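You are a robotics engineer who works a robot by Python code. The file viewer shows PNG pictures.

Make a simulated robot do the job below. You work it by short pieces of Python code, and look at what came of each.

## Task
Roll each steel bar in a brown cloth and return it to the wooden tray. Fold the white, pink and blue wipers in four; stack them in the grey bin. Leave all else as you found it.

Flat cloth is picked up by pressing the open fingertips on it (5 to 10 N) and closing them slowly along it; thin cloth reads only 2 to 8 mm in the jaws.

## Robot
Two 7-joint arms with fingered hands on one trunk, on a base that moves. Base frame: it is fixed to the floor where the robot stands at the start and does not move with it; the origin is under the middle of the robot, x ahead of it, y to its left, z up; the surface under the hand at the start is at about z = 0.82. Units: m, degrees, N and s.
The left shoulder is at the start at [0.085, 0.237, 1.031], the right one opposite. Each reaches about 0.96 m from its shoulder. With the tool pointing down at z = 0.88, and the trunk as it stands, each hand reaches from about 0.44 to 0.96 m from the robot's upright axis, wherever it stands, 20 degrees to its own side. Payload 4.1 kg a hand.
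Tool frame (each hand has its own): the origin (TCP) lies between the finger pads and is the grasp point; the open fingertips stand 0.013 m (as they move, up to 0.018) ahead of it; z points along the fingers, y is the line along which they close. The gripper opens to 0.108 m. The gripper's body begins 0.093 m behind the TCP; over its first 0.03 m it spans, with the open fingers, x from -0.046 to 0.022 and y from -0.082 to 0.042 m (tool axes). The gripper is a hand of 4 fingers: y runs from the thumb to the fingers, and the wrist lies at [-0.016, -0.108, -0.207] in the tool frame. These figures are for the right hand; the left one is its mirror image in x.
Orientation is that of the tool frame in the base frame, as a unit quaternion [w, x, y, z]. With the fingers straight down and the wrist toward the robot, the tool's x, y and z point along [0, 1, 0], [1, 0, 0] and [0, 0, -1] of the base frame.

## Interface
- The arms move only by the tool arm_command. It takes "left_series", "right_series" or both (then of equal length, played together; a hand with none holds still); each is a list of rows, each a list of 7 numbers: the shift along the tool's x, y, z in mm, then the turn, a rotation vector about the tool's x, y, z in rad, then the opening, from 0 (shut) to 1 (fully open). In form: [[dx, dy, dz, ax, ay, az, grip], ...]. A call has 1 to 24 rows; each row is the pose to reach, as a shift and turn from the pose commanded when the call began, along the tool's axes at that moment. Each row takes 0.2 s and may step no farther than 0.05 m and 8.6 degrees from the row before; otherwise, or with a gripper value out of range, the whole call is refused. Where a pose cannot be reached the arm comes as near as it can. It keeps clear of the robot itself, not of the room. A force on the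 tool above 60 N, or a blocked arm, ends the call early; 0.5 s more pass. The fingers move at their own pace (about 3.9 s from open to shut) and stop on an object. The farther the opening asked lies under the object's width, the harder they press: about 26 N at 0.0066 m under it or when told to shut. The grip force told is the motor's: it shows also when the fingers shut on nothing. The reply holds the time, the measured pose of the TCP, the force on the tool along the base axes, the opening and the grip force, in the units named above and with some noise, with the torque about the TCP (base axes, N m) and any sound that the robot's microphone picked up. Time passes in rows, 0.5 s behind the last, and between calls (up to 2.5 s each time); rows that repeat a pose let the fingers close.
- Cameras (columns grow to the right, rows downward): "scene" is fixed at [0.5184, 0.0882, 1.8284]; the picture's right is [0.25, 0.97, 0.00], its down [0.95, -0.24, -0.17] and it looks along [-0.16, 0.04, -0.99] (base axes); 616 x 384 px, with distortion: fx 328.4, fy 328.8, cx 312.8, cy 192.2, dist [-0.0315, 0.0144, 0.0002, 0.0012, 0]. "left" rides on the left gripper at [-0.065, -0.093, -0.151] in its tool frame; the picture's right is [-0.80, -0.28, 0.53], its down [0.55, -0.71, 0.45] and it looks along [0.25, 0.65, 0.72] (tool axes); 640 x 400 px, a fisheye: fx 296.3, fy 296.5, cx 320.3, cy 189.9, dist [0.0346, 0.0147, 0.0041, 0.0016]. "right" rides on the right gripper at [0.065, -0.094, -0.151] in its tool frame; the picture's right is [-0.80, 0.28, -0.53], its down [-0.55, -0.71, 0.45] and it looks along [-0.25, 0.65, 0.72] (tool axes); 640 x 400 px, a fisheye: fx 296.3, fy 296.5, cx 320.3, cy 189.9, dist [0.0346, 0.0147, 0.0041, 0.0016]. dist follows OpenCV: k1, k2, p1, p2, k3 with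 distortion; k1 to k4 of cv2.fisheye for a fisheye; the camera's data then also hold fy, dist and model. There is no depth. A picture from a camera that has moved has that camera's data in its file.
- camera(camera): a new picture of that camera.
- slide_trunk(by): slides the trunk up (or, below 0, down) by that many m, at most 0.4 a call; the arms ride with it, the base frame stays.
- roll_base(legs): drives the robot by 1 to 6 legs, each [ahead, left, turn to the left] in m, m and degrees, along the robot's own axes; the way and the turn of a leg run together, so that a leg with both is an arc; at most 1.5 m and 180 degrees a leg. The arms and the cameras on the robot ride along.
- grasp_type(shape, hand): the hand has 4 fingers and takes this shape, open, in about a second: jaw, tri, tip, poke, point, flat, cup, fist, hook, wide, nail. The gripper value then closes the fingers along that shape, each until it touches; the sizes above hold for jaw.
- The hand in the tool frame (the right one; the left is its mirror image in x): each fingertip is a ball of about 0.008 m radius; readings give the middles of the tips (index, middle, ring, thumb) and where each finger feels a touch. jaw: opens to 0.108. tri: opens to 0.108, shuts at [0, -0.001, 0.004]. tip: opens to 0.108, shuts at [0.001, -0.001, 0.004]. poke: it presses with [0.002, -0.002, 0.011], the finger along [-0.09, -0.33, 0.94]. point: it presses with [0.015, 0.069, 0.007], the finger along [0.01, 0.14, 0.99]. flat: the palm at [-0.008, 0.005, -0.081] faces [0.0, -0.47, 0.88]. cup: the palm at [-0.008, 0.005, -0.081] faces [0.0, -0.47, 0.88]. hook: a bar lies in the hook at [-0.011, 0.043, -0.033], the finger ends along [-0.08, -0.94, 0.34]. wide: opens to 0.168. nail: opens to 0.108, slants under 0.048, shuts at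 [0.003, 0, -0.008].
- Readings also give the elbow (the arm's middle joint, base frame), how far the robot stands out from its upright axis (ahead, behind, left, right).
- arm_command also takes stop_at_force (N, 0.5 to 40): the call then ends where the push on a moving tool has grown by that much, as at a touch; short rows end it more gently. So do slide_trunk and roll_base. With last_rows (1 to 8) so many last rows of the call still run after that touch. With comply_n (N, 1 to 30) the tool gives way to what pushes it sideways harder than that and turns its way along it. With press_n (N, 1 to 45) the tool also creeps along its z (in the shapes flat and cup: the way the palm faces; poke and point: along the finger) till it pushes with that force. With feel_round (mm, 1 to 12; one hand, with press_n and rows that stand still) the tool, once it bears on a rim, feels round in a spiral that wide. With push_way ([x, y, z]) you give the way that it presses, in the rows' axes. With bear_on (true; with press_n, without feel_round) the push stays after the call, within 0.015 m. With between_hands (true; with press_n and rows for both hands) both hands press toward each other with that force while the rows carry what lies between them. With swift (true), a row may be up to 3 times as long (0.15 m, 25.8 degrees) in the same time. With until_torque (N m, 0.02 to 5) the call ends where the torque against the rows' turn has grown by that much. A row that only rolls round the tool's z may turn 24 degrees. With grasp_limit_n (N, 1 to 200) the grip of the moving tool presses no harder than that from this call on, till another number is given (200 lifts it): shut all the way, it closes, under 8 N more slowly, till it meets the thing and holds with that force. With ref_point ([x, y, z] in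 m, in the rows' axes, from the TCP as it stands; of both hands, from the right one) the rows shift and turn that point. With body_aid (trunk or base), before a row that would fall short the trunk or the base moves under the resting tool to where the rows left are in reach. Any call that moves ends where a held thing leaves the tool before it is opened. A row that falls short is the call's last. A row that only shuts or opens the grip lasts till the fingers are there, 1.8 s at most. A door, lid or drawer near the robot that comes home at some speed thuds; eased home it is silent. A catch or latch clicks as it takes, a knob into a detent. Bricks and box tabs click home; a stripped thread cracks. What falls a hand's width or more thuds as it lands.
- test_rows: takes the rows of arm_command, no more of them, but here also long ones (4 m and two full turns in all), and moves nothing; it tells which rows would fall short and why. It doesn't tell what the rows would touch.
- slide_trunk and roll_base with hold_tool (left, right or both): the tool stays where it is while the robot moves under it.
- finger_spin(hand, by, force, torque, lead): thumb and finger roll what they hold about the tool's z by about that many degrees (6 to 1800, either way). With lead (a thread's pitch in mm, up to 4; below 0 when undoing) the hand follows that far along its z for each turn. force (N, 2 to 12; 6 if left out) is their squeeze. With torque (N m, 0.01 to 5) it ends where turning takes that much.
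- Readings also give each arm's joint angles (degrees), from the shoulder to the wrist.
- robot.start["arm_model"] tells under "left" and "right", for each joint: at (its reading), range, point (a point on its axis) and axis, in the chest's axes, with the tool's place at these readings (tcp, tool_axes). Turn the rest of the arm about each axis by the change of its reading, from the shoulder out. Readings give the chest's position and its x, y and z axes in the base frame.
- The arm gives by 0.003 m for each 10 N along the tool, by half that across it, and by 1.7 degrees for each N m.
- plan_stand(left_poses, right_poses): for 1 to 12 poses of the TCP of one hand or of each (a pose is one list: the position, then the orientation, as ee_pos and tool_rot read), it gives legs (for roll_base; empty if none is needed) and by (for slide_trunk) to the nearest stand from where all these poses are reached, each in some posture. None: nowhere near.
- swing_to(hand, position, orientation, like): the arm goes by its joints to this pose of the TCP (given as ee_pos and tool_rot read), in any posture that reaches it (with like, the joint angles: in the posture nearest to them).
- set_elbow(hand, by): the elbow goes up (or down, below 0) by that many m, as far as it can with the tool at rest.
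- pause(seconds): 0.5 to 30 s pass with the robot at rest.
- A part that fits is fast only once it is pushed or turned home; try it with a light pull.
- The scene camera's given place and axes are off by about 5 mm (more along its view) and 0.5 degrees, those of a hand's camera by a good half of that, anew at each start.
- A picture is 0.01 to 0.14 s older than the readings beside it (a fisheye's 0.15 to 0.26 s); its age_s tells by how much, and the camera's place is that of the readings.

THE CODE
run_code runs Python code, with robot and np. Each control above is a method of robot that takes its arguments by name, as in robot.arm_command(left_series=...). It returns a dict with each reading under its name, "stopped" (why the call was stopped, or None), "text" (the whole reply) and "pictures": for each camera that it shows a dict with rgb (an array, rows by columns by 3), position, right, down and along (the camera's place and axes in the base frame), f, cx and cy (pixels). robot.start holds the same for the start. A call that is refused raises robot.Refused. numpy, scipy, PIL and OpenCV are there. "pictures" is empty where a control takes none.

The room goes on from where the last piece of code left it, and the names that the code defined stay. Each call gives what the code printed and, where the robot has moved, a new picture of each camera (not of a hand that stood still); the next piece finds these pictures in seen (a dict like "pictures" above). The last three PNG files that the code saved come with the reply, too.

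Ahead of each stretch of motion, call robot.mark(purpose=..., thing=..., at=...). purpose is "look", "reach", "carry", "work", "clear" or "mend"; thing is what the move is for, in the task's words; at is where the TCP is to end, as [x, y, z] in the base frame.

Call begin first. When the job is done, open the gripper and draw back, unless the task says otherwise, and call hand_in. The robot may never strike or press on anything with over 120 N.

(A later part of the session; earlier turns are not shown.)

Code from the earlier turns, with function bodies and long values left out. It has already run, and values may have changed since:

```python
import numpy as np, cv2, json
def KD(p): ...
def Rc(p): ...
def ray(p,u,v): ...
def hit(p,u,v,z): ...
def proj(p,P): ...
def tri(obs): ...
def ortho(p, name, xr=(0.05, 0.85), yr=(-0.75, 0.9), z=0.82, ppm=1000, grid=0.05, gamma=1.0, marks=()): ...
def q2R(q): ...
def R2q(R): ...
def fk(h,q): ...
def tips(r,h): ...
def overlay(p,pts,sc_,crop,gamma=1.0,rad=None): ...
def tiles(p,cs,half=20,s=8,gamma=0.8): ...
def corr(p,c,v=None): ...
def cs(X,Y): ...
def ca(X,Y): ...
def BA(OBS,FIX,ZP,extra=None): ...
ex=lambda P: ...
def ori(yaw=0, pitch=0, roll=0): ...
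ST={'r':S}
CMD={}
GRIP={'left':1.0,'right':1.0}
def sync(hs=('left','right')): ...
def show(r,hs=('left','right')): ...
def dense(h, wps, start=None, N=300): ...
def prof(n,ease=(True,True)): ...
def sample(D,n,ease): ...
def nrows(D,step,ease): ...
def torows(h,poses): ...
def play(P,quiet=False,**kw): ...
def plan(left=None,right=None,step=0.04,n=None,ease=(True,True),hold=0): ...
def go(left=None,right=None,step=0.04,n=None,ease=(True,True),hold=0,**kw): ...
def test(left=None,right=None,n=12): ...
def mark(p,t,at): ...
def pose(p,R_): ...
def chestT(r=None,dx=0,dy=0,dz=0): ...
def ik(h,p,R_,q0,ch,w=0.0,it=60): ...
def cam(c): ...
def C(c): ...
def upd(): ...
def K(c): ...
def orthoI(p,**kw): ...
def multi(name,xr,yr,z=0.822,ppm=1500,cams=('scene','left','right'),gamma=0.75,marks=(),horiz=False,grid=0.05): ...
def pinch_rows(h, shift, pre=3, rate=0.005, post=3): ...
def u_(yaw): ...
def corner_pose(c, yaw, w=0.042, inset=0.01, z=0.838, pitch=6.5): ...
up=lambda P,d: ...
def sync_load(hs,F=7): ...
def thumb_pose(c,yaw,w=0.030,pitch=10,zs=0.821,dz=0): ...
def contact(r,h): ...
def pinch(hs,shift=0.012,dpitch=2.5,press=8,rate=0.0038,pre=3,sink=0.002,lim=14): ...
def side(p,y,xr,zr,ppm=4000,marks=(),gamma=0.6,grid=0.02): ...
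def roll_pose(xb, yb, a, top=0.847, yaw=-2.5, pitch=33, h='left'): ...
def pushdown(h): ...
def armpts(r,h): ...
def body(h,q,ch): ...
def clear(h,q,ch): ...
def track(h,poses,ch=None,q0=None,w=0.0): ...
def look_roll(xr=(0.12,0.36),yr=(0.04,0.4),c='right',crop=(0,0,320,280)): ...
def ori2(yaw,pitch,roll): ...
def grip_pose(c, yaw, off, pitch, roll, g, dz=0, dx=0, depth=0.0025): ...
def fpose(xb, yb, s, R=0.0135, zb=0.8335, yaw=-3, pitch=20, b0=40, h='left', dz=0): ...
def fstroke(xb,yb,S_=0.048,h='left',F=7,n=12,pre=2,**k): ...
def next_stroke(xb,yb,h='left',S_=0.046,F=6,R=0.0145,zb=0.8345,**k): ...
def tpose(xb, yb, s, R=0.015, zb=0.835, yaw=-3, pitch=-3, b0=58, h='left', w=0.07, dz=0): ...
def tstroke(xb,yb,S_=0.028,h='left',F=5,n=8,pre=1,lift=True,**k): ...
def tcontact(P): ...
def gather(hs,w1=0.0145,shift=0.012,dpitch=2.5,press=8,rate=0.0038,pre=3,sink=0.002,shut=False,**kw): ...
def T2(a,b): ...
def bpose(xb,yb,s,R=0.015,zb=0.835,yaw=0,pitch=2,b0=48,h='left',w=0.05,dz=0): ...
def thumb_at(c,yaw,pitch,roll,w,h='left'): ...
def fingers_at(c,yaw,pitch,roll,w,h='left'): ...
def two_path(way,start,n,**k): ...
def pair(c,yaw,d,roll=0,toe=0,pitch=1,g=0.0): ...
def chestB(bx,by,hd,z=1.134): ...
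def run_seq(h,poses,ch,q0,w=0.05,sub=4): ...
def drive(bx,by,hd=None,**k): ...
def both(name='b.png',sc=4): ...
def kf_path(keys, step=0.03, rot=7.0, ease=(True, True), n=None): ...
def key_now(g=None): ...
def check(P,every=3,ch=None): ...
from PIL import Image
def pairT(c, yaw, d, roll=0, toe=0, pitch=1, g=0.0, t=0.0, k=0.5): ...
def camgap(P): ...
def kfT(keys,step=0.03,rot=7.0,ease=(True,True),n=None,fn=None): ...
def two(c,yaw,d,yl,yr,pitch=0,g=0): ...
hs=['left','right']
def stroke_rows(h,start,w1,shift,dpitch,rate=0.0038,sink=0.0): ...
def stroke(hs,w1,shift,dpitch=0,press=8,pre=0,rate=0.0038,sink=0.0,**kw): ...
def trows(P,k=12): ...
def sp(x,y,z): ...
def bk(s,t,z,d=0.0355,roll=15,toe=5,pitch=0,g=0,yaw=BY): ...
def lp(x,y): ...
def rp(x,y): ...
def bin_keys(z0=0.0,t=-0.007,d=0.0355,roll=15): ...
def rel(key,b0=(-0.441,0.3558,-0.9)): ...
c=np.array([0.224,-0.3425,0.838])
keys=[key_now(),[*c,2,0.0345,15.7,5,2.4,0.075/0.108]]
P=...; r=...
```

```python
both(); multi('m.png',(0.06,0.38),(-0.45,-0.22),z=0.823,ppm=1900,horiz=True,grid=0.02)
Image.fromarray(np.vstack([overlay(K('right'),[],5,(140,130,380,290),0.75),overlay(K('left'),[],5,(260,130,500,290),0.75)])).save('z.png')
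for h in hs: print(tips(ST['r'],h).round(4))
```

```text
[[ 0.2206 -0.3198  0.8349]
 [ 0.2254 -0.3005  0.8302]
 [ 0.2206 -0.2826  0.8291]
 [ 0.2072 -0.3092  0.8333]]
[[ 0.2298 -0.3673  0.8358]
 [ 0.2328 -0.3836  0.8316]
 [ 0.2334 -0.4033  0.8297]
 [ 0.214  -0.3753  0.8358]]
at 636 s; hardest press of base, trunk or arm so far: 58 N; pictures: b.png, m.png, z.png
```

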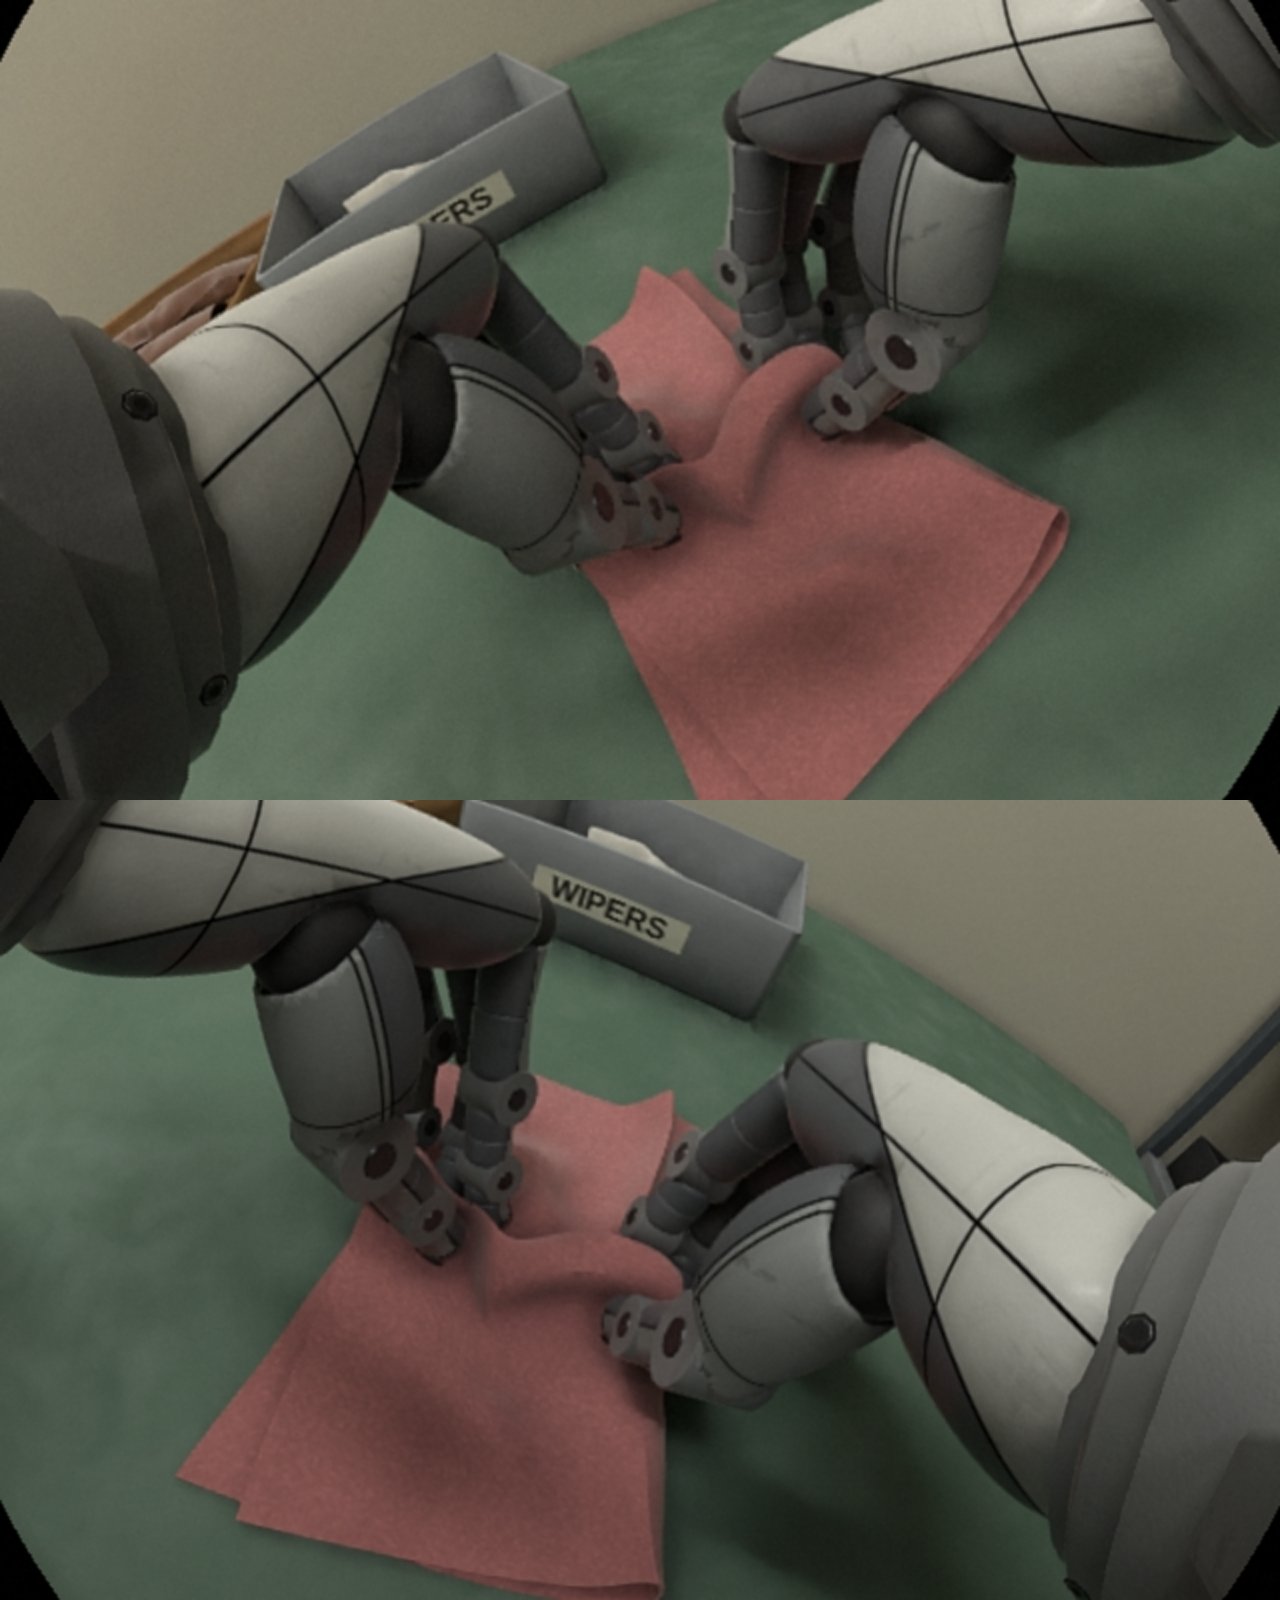

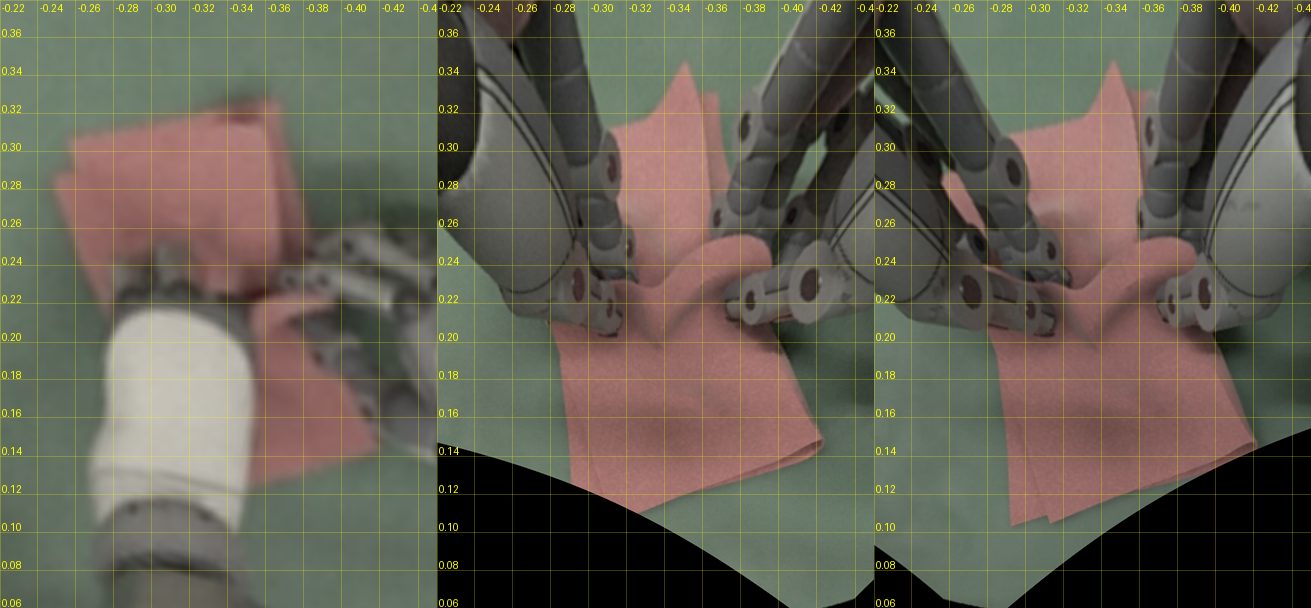

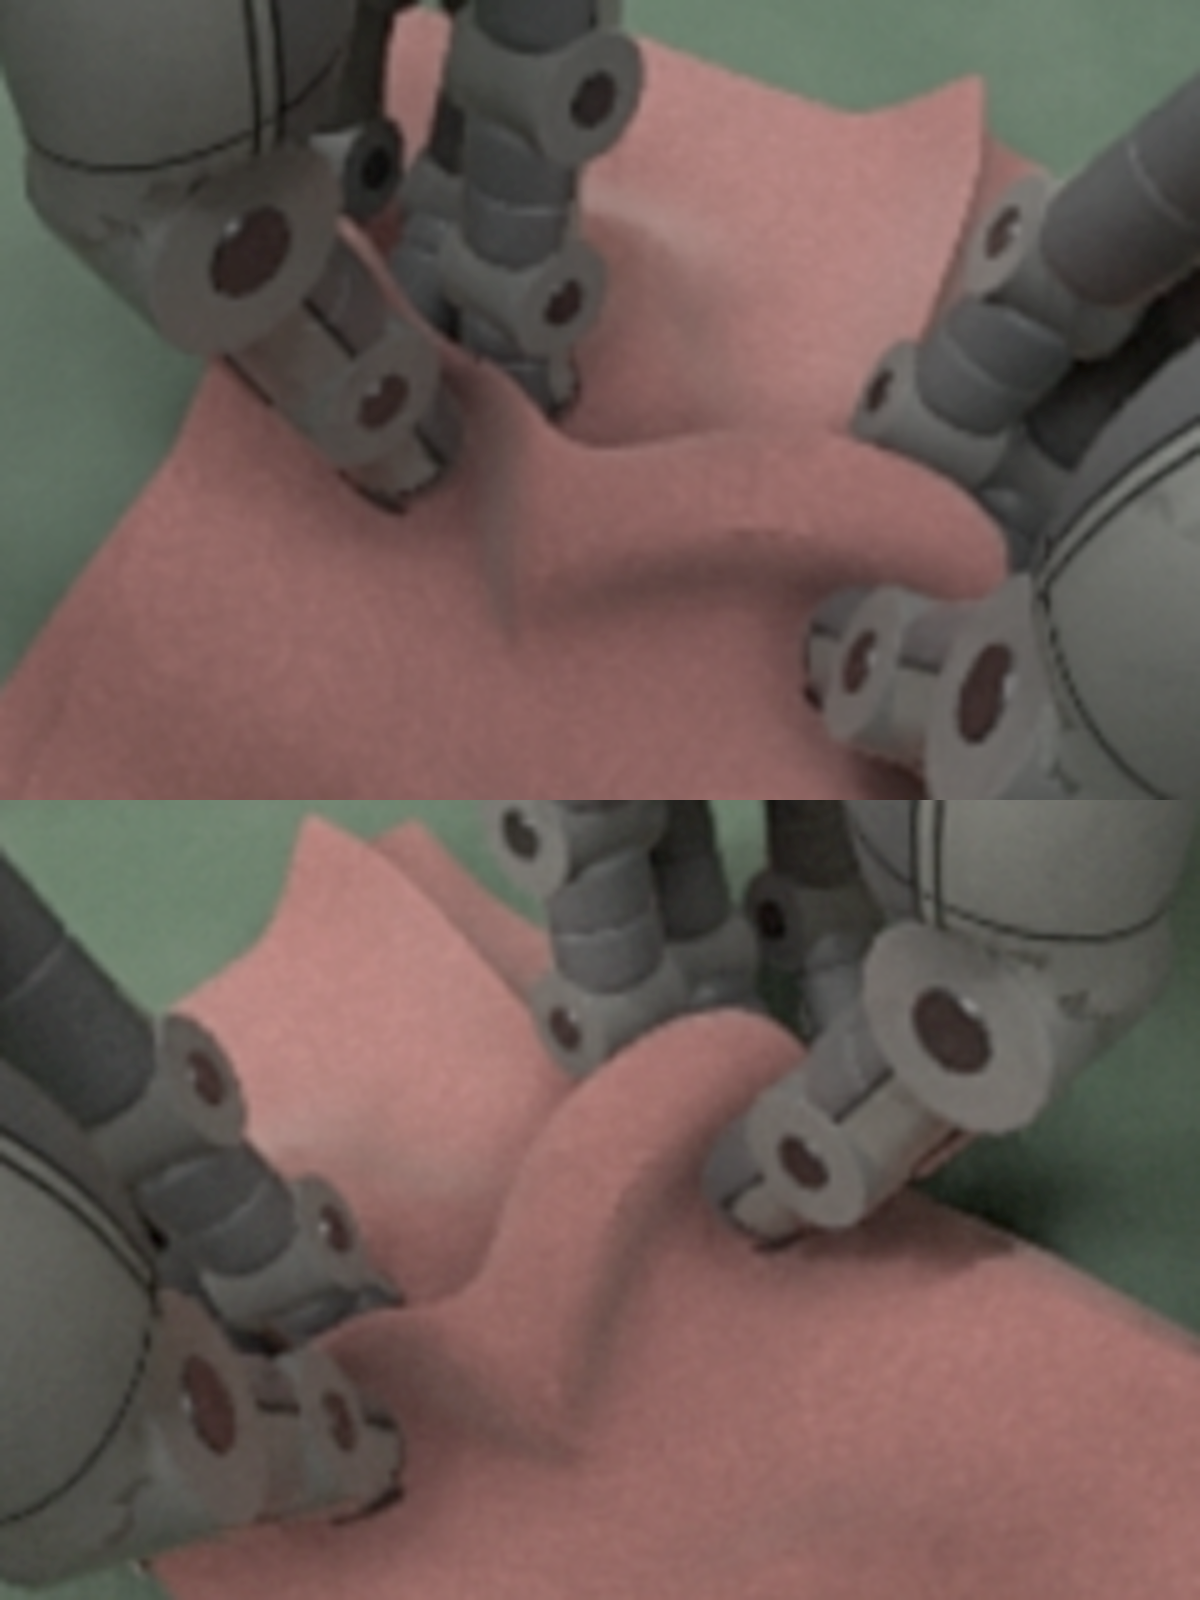

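```python
print(CMD,GRIP)
k=key_now(0); print(np.round(k,4))
P=kf_path([k,[0.216,-0.338,0.85,16,0.038,14,5,2,0.7]],step=0.016); print(camgap(P)); check(P,every=1); trows(P)
```

```text
{'left': (array([ 0.2176, -0.3092,  0.8356]), array([[ 0.0679143 ,  0.99593234,  0.05921503],
       [ 0.96213918, -0.04967583, -0.26799349],
       [-0.26396183,  0.07517369, -0.96159923]])), 'right': (array([ 0.2201, -0.377 ,  0.8349]), array([[-0.13788998,  0.9896658 ,  0.03934397],
       [ 0.95408336,  0.12205756,  0.27354506],
       [ 0.26591596,  0.07525655, -0.96105419]]))} {'left': 0.0, 'right': 0.0}
[ 0.2188 -0.3431  0.8352  2.1117  0.0339 15.3633  6.1307  4.4738  0.    ]
0.03872640438754321
left err 0.0000 margin [(27, 3), (27, 3), (27, 3), (27, 3), (26, 3), (26, 3), (26, 3), (26, 3), (26, 3), (25, 5), (24, 5), (23, 5), (23, 5), (23, 5), (23, 5)] clear 0.083 [ 59.  39. -70. 119.  26. -92. 111.]
right err 0.0000 margin [(16, 7), (17, 7), (18, 7), (18, 7), (18, 7), (17, 7), (17, 7), (16, 7), (16, 7), (16, 7), (16, 7), (16, 7), (16, 7), (17, 7), (17, 7)] clear 0.149 [  85.   48.  -94.   88.  -97.   29. -140.]
every row is in reach
left fingertips at the last pose, as now bent (base frame): [[0.21, -0.31, 0.845], [0.21, -0.292, 0.84], [0.199, -0.275, 0.841], [0.195, -0.304, 0.843]]
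right fingertips at the last pose, as now bent (base frame): [[0.232, -0.363, 0.846], [0.239, -0.378, 0.842], [0.243, -0.397, 0.84], [0.219, -0.376, 0.847]]
at 636 s; hardest press of base, trunk or arm so far: 58 N; pictures: scene
```

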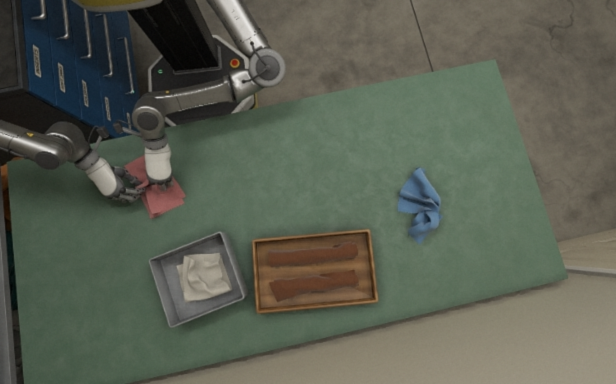

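```python
mark('mend','pink wiper',key_now()[:3])
r=stroke(hs,0.082,0.004,-1.2,press=8,pre=0,rate=0.005,sink=0.0,grasp_limit_n=200)
k=key_now(); k1=list(k); k1[2]=0.853; k1[4]=0.038; k1[5]=14.5; k1[6]=5
P=kf_path([k,k1],step=0.012); print(camgap(P)); r=play(P)
both(); multi('m.png',(0.06,0.38),(-0.45,-0.22),z=0.823,ppm=1900,horiz=True,grid=0.02)
```

```text
t 640.0 stopped: None | base [-0.4157, -0.2657, -7.8] chest z 1.1335
  left [0.2206, -0.3101, 0.8367] yaw/pitch/roll [ -3.2   2.6 -15.5] F [1.1, 1.1, 8.4] T [-0.17, 0.62, -0.17] w 0.0854 gf 18.5 elb [0.014, 0.089, 0.969] q [51.6, 38.8, -63.2, 115.7, 24.4, -79.2, 92.3]
  right [0.2215, -0.3763, 0.8357] yaw/pitch/roll [ 7.2  2.5 15.8] F [-1.9, 1.1, 8.1] T [0.06, 0.68, -0.04] w 0.0829 gf 12.1 elb [-0.025, -0.666, 1.252] q [101.0, 41.9, -114.1, 94.0, -122.6, 24.4, -86.7]
  * right_touch [None, None, None, [-0.0125, -0.0571, 0.0095]]
  * left joints allow a turn about the tool's z of [70.0, -40.0]
  * right joints allow a turn about the tool's z of [360.0, -150.0]
  * hardest press of base, trunk or arm so far 58 N
  * stops so far 1
left [[-0.0084, 0.0453, 0.004], [0.01, 0.0466, 0.0041], [0.0269, 0.0467, 0.0004], [0.0057, -0.0534, 0.0032]] tips [[0.2655, -0.3213, 0.8371], [0.2678, -0.3036, 0.8321], [0.2687, -0.2864, 0.8311], [0.1677, -0.3031, 0.8298]]
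right [[0.0094, 0.0444, 0.0046], [-0.0087, 0.0462, 0.0035], [-0.0277, 0.0457, -0.0003], [-0.0064, -0.0528, 0.0022]] tips [[0.2645, -0.361, 0.8357], [0.2684, -0.3784, 0.8319], [0.2702, -0.3976, 0.8303], [0.1699, -0.3878, 0.8296]]
0.039203702786506915
t 641.5 stopped: stopped in row 4 (left hand): the held thing left the tool; the commanded pose is now the measured one | base [-0.4156, -0.2656, -7.8] chest z 1.1334
  left [0.2214, -0.3047, 0.8496] yaw/pitch/roll [ -4.5   3.2 -14.7] F [1.8, 0.9, 0.0] T [-0.22, 0.1, -0.19] w 0.0508 gf 0.1 elb [0.017, 0.094, 0.978] q [52.5, 40.0, -62.5, 117.2, 25.7, -80.0, 91.0]
  right [0.2231, -0.3815, 0.8512] yaw/pitch/roll [ 5.9  3.  14.7] F [-0.9, 0.9, -0.3] T [-0.09, -0.04, -0.19] w 0.064 gf 0.0 elb [-0.03, -0.669, 1.263] q [102.6, 43.1, -113.6, 95.6, -122.2, 27.0, -86.2]
  * left joints allow a turn about the tool's z of [70.0, -40.0]
  * right joints allow a turn about the tool's z of [360.0, -150.0]
  * hardest press of base, trunk or arm so far 58 N
  * stops so far 1
  * stopped in row 4 (left hand) the held thing left the tool; the commanded pose is now the measured one
at 642 s; hardest press of base, trunk or arm so far: 58 N; pictures: scene, right, left, b.png, m.png
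```

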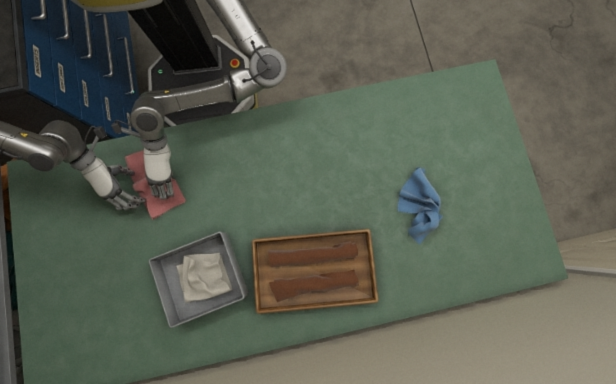

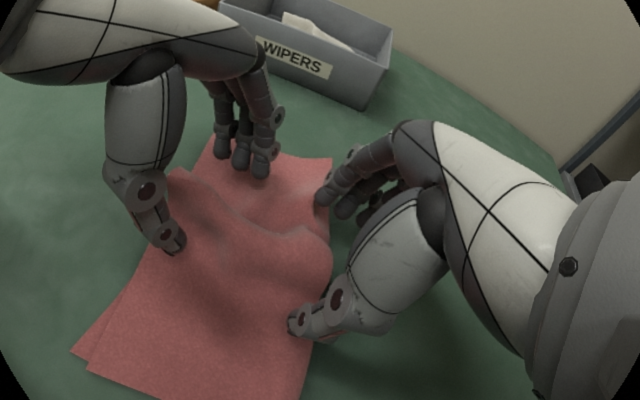

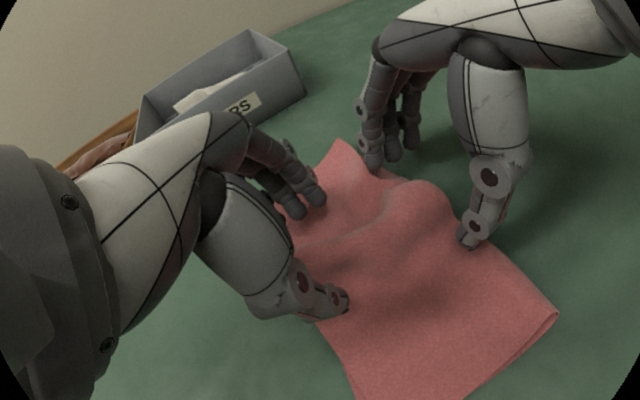

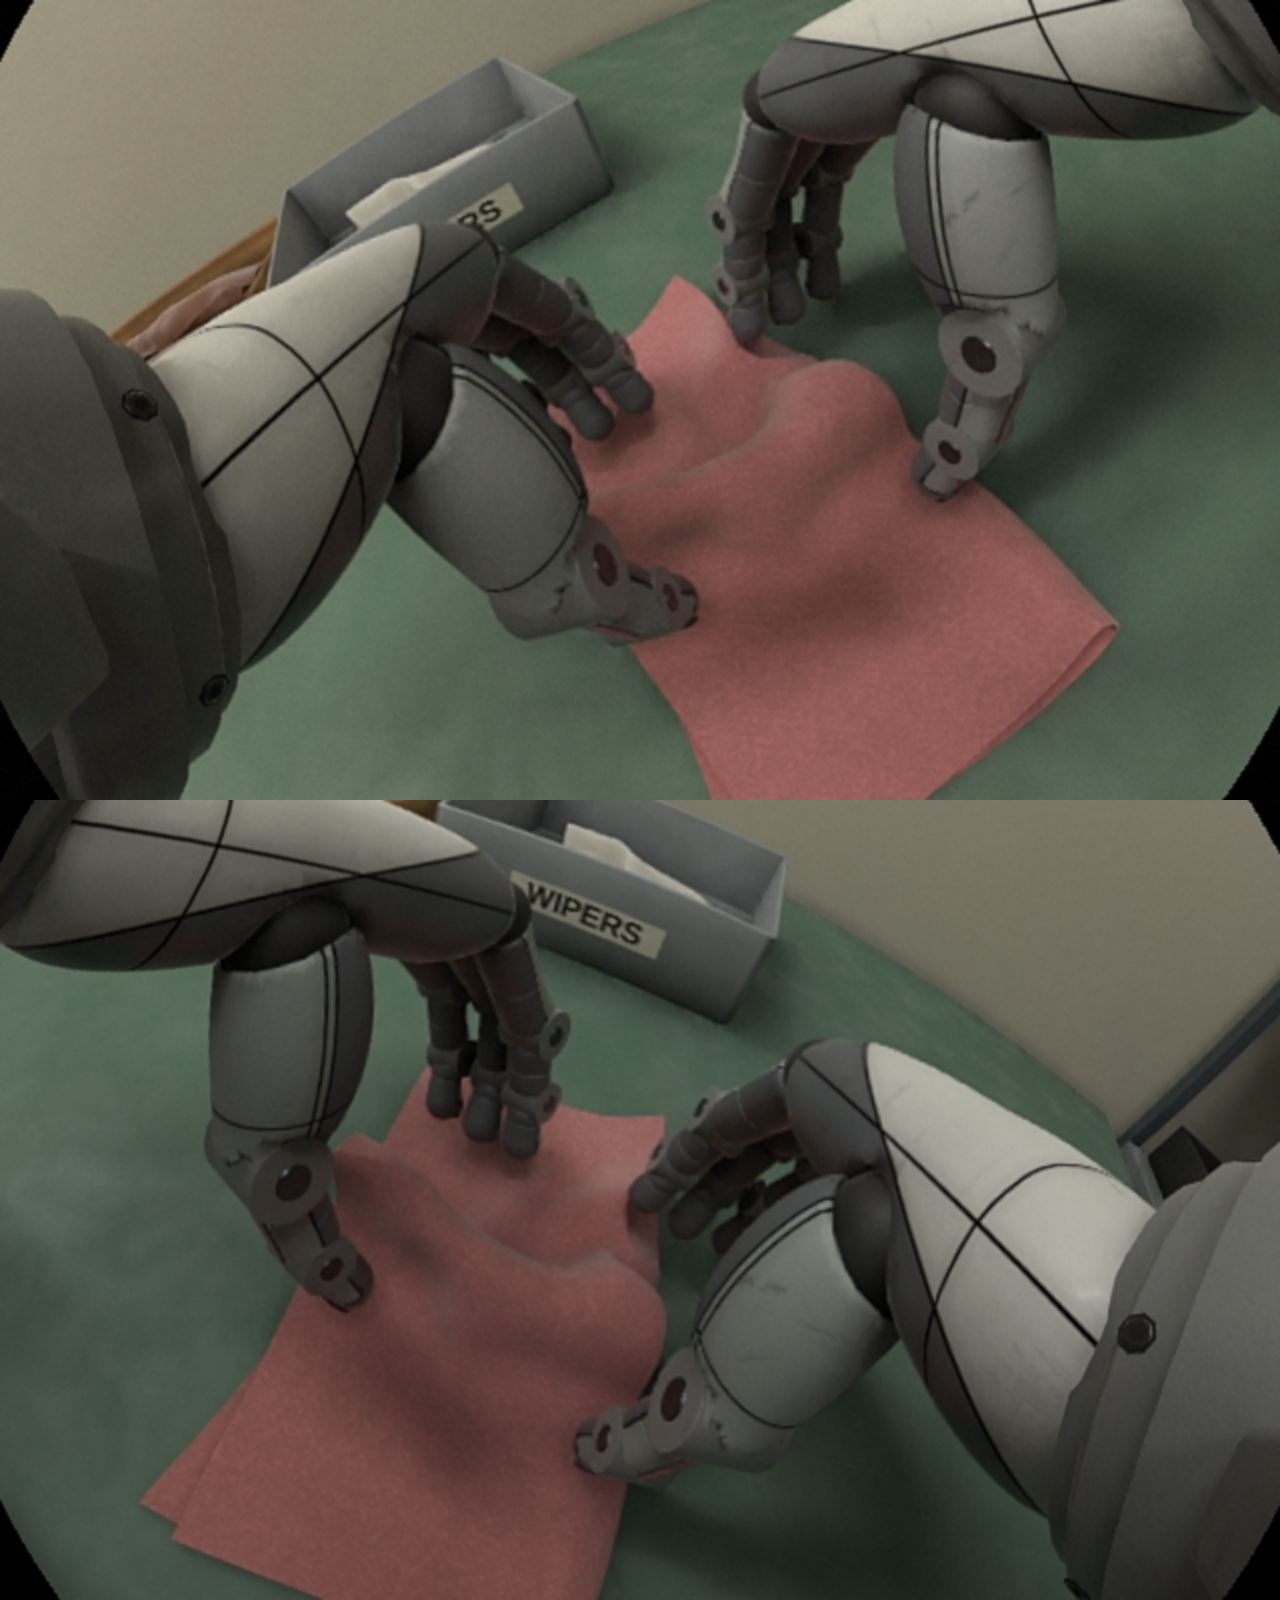

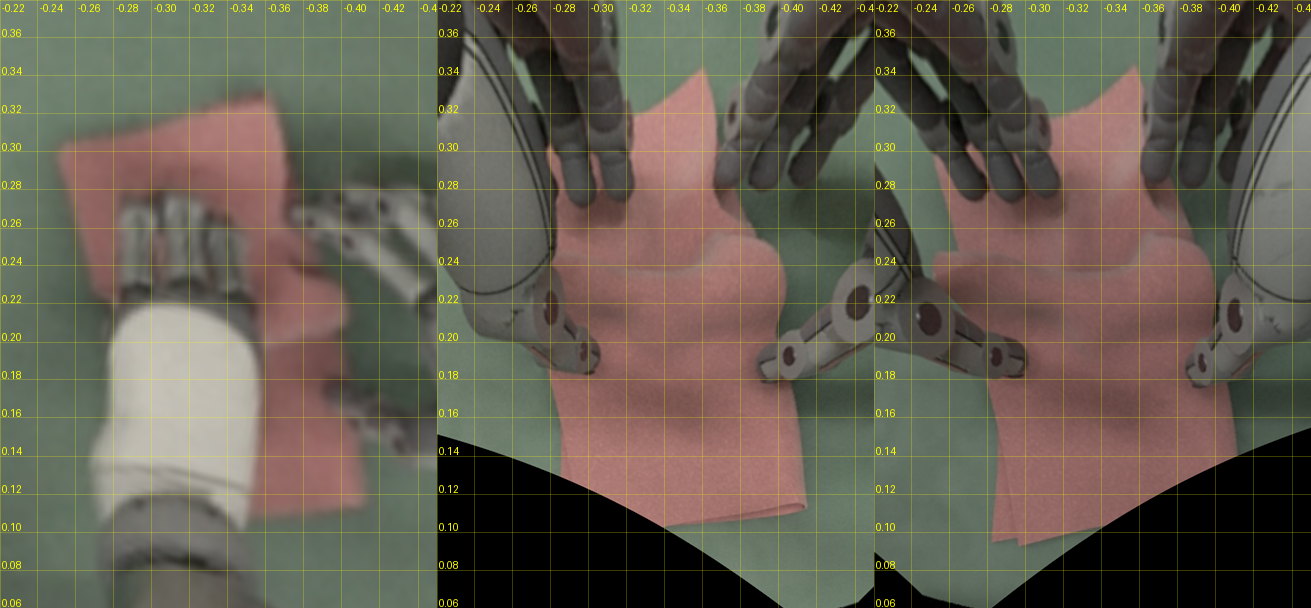

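```python
sync(); 
for h in hs: GRIP[h]=0.062/0.108
g=0.062/0.108
L=(np.array([0.204,-0.304,0.838]),ori(11-5.5,2.8,-12),g); Rr=(np.array([0.218,-0.3755,0.838]),ori(11+5.5,3.2,17),g)
up=np.array([0,0,0.011])
P=plan(left=[(L[0]+up,L[1],g),L],right=[(Rr[0]+up,Rr[1],g),Rr],step=0.012); print(len(P['left']),camgap(P))
assert camgap(P)>=0.038
mark('mend','pink wiper',(L[0]+Rr[0])/2)
r=play(P,grasp_limit_n=200)
both(); multi('m.png',(0.06,0.38),(-0.45,-0.22),z=0.823,ppm=1900,horiz=True,grid=0.02)
for h in hs: print(tips(r,h).round(4))
```

```text
8 0.03974661581453341
t 644.4 stopped: None | base [-0.4157, -0.2657, -7.8] chest z 1.1334
  left [0.2039, -0.3041, 0.8379] yaw/pitch/roll [  5.6   2.7 -12.2] F [1.6, 1.5, 0.2] T [-0.43, 0.18, -0.16] w 0.0616 gf 0.1 elb [0.017, 0.07, 0.961] q [51.9, 35.7, -64.3, 118.2, 21.3, -92.2, 99.3]
  right [0.2187, -0.3751, 0.8375] yaw/pitch/roll [16.5  3.3 16.8] F [-0.1, 0.9, -1.3] T [-0.13, 0.02, -0.09] w 0.0614 gf 0.0 elb [-0.026, -0.658, 1.267] q [104.0, 41.1, -121.4, 91.4, -113.3, 11.1, -99.4]
  * left joints allow a turn about the tool's z of [80.0, -50.0]
  * right joints allow a turn about the tool's z of [360.0, -140.0]
  * hardest press of base, trunk or arm so far 58 N
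  * stops so far 1
[[ 0.2439 -0.3081  0.8369]
 [ 0.2409 -0.2914  0.8336]
 [ 0.2403 -0.2738  0.8332]
 [ 0.1641 -0.3049  0.8324]]
[[ 0.2528 -0.3554  0.8382]
 [ 0.2586 -0.3721  0.8336]
 [ 0.2634 -0.3901  0.8321]
 [ 0.1816 -0.3886  0.8306]]
at 644 s; hardest press of base, trunk or arm so far: 58 N; pictures: scene, right, left, b.png, m.png
```

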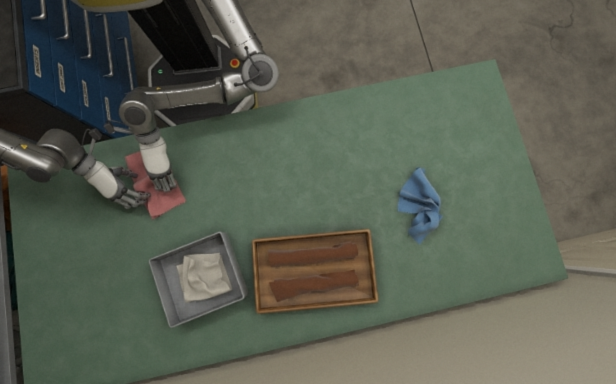

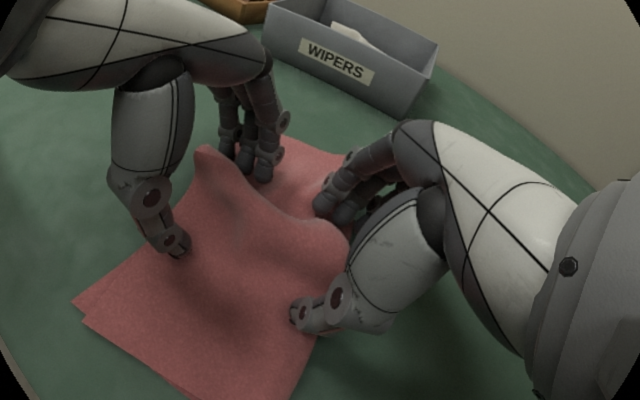

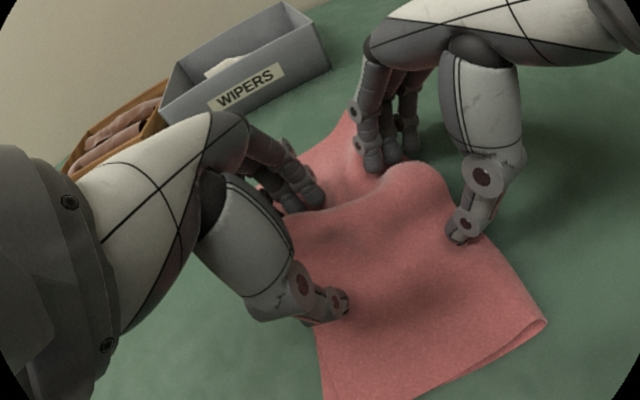

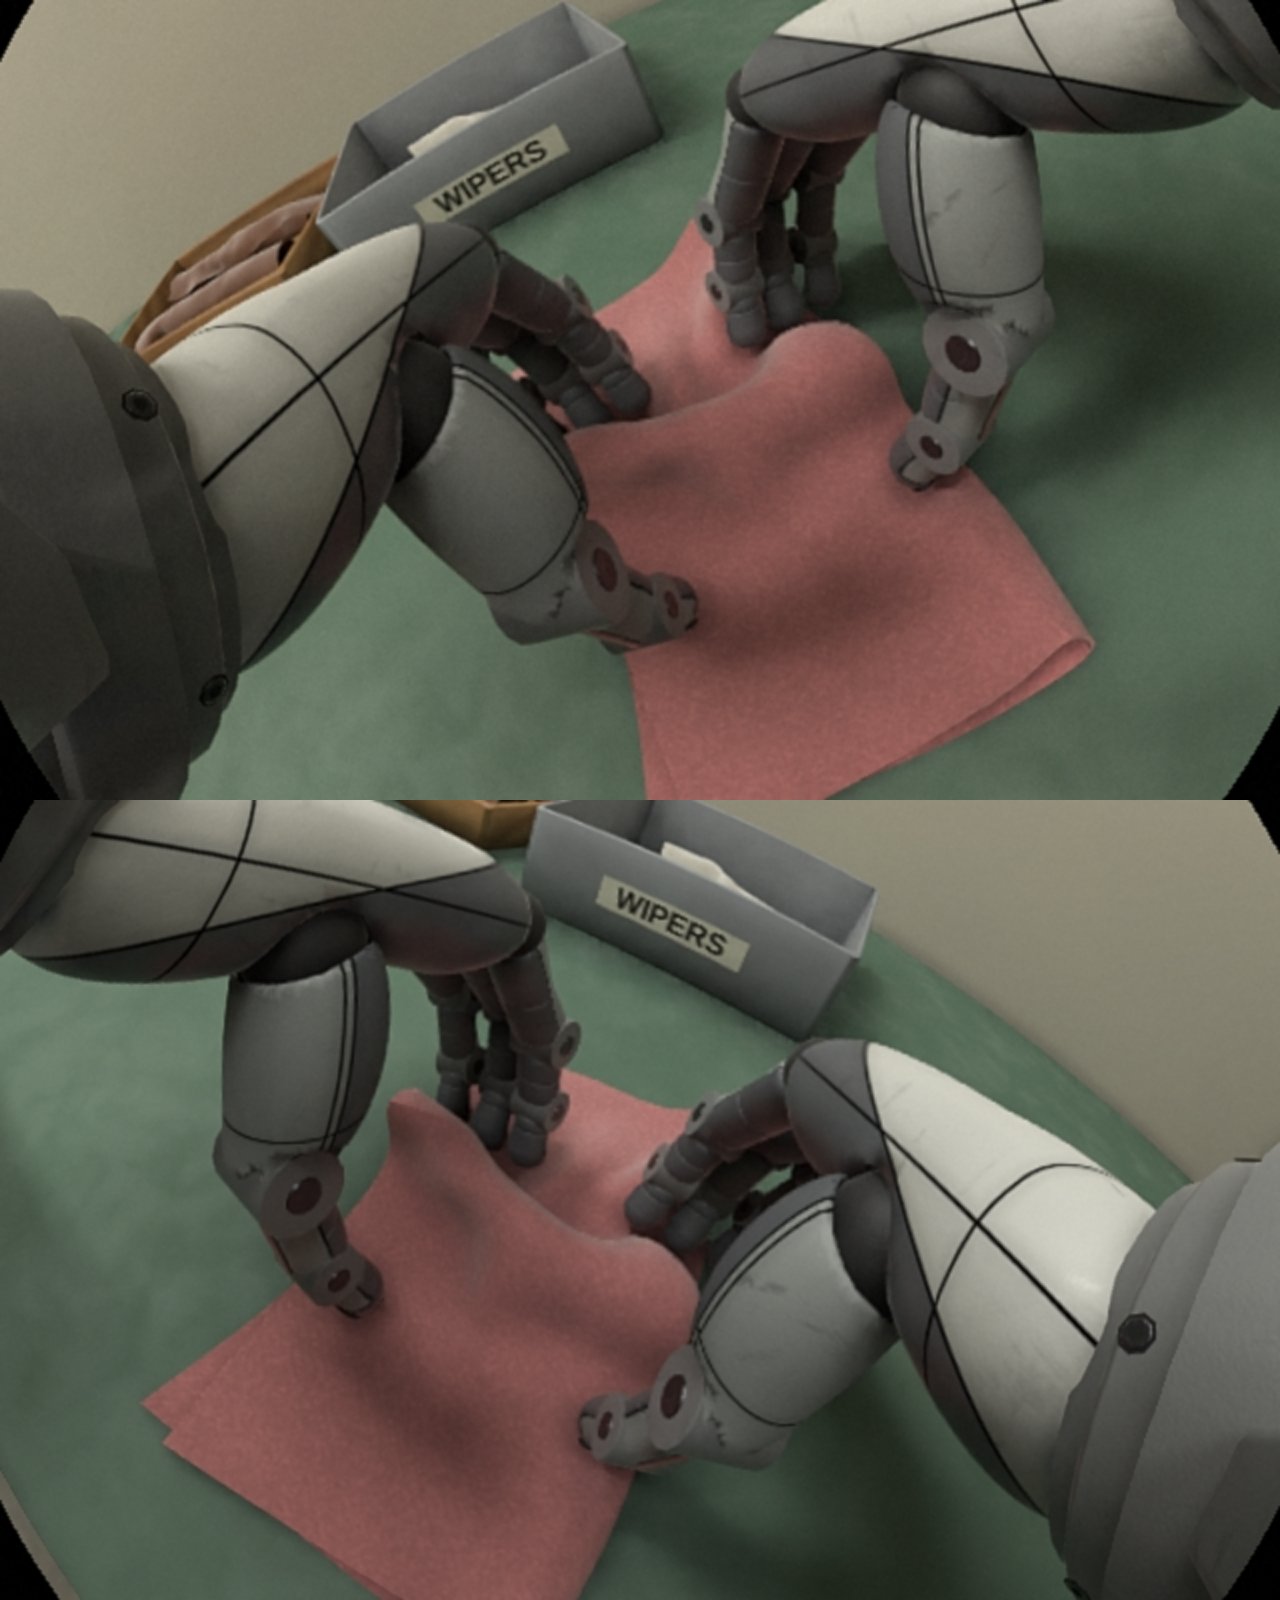

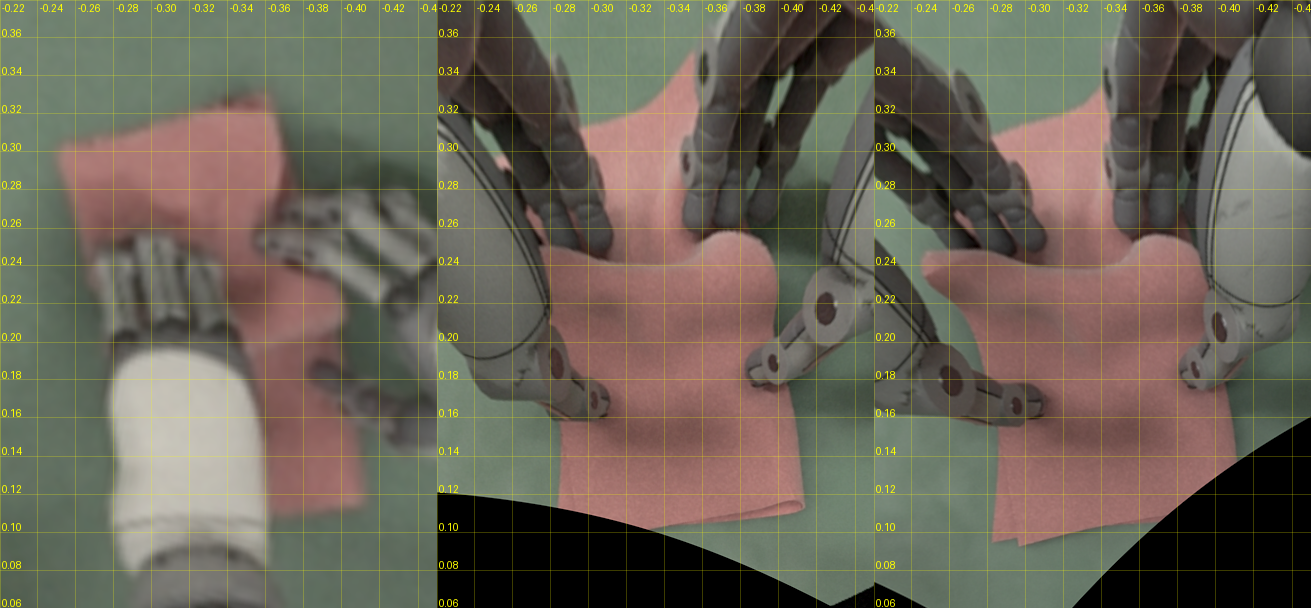

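```python
mark('work','pink wiper',(L[0]+Rr[0])/2)
r=stroke(hs,0.021,0.0,0.8,press=9,pre=3,sink=0.001)
both(); multi('m.png',(0.06,0.38),(-0.45,-0.22),z=0.823,ppm=1900,horiz=True,grid=0.02)
```

```text
t 647.8 stopped: None | base [-0.4157, -0.2657, -7.8] chest z 1.1337
  left [0.2052, -0.3049, 0.8336] yaw/pitch/roll [  5.1   4.  -11.9] F [2.4, 2.6, 9.0] T [-0.24, -0.07, -0.3] w 0.0157 gf 5.5 elb [0.015, 0.068, 0.957] q [51.5, 35.2, -65.1, 117.5, 19.3, -91.8, 99.1]
  right [0.221, -0.3717, 0.8366] yaw/pitch/roll [17.3  4.8 16.2] F [5.3, 0.2, 12.4] T [-0.14, -0.14, 0.26] w 0.0175 gf 4.8 elb [-0.027, -0.668, 1.253] q [101.3, 42.2, -117.2, 91.7, -117.8, 13.8, -98.5]
  * right_touch [None, None, [-0.031, 0.017, 0.0087], None]
  * left joints allow a turn about the tool's z of [80.0, -50.0]
  * right joints allow a turn about the tool's z of [360.0, -140.0]
  * hardest press of base, trunk or arm so far 58 N
  * stops so far 1
left [[-0.0081, 0.0124, 0.0035], [0.0089, 0.0143, 0.0031], [0.0275, 0.0167, 0.0008], [-0.002, -0.0045, -0.0006]] tips [[0.2185, -0.3122, 0.8327], [0.2189, -0.2954, 0.8297], [0.2194, -0.2765, 0.8283], [0.2009, -0.3072, 0.8343]]
right [[0.0073, 0.0127, 0.0028], [-0.01, 0.0137, 0.0024], [-0.0268, 0.0182, 0.0007], [0.0022, -0.0064, 0.0006]] tips [[0.2311, -0.3607, 0.837], [0.237, -0.3764, 0.8326], [0.2461, -0.3911, 0.8299], [0.2142, -0.3713, 0.8361]]
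at 649 s; hardest press of base, trunk or arm so far: 58 N; pictures: scene, right, left, b.png, m.png
```

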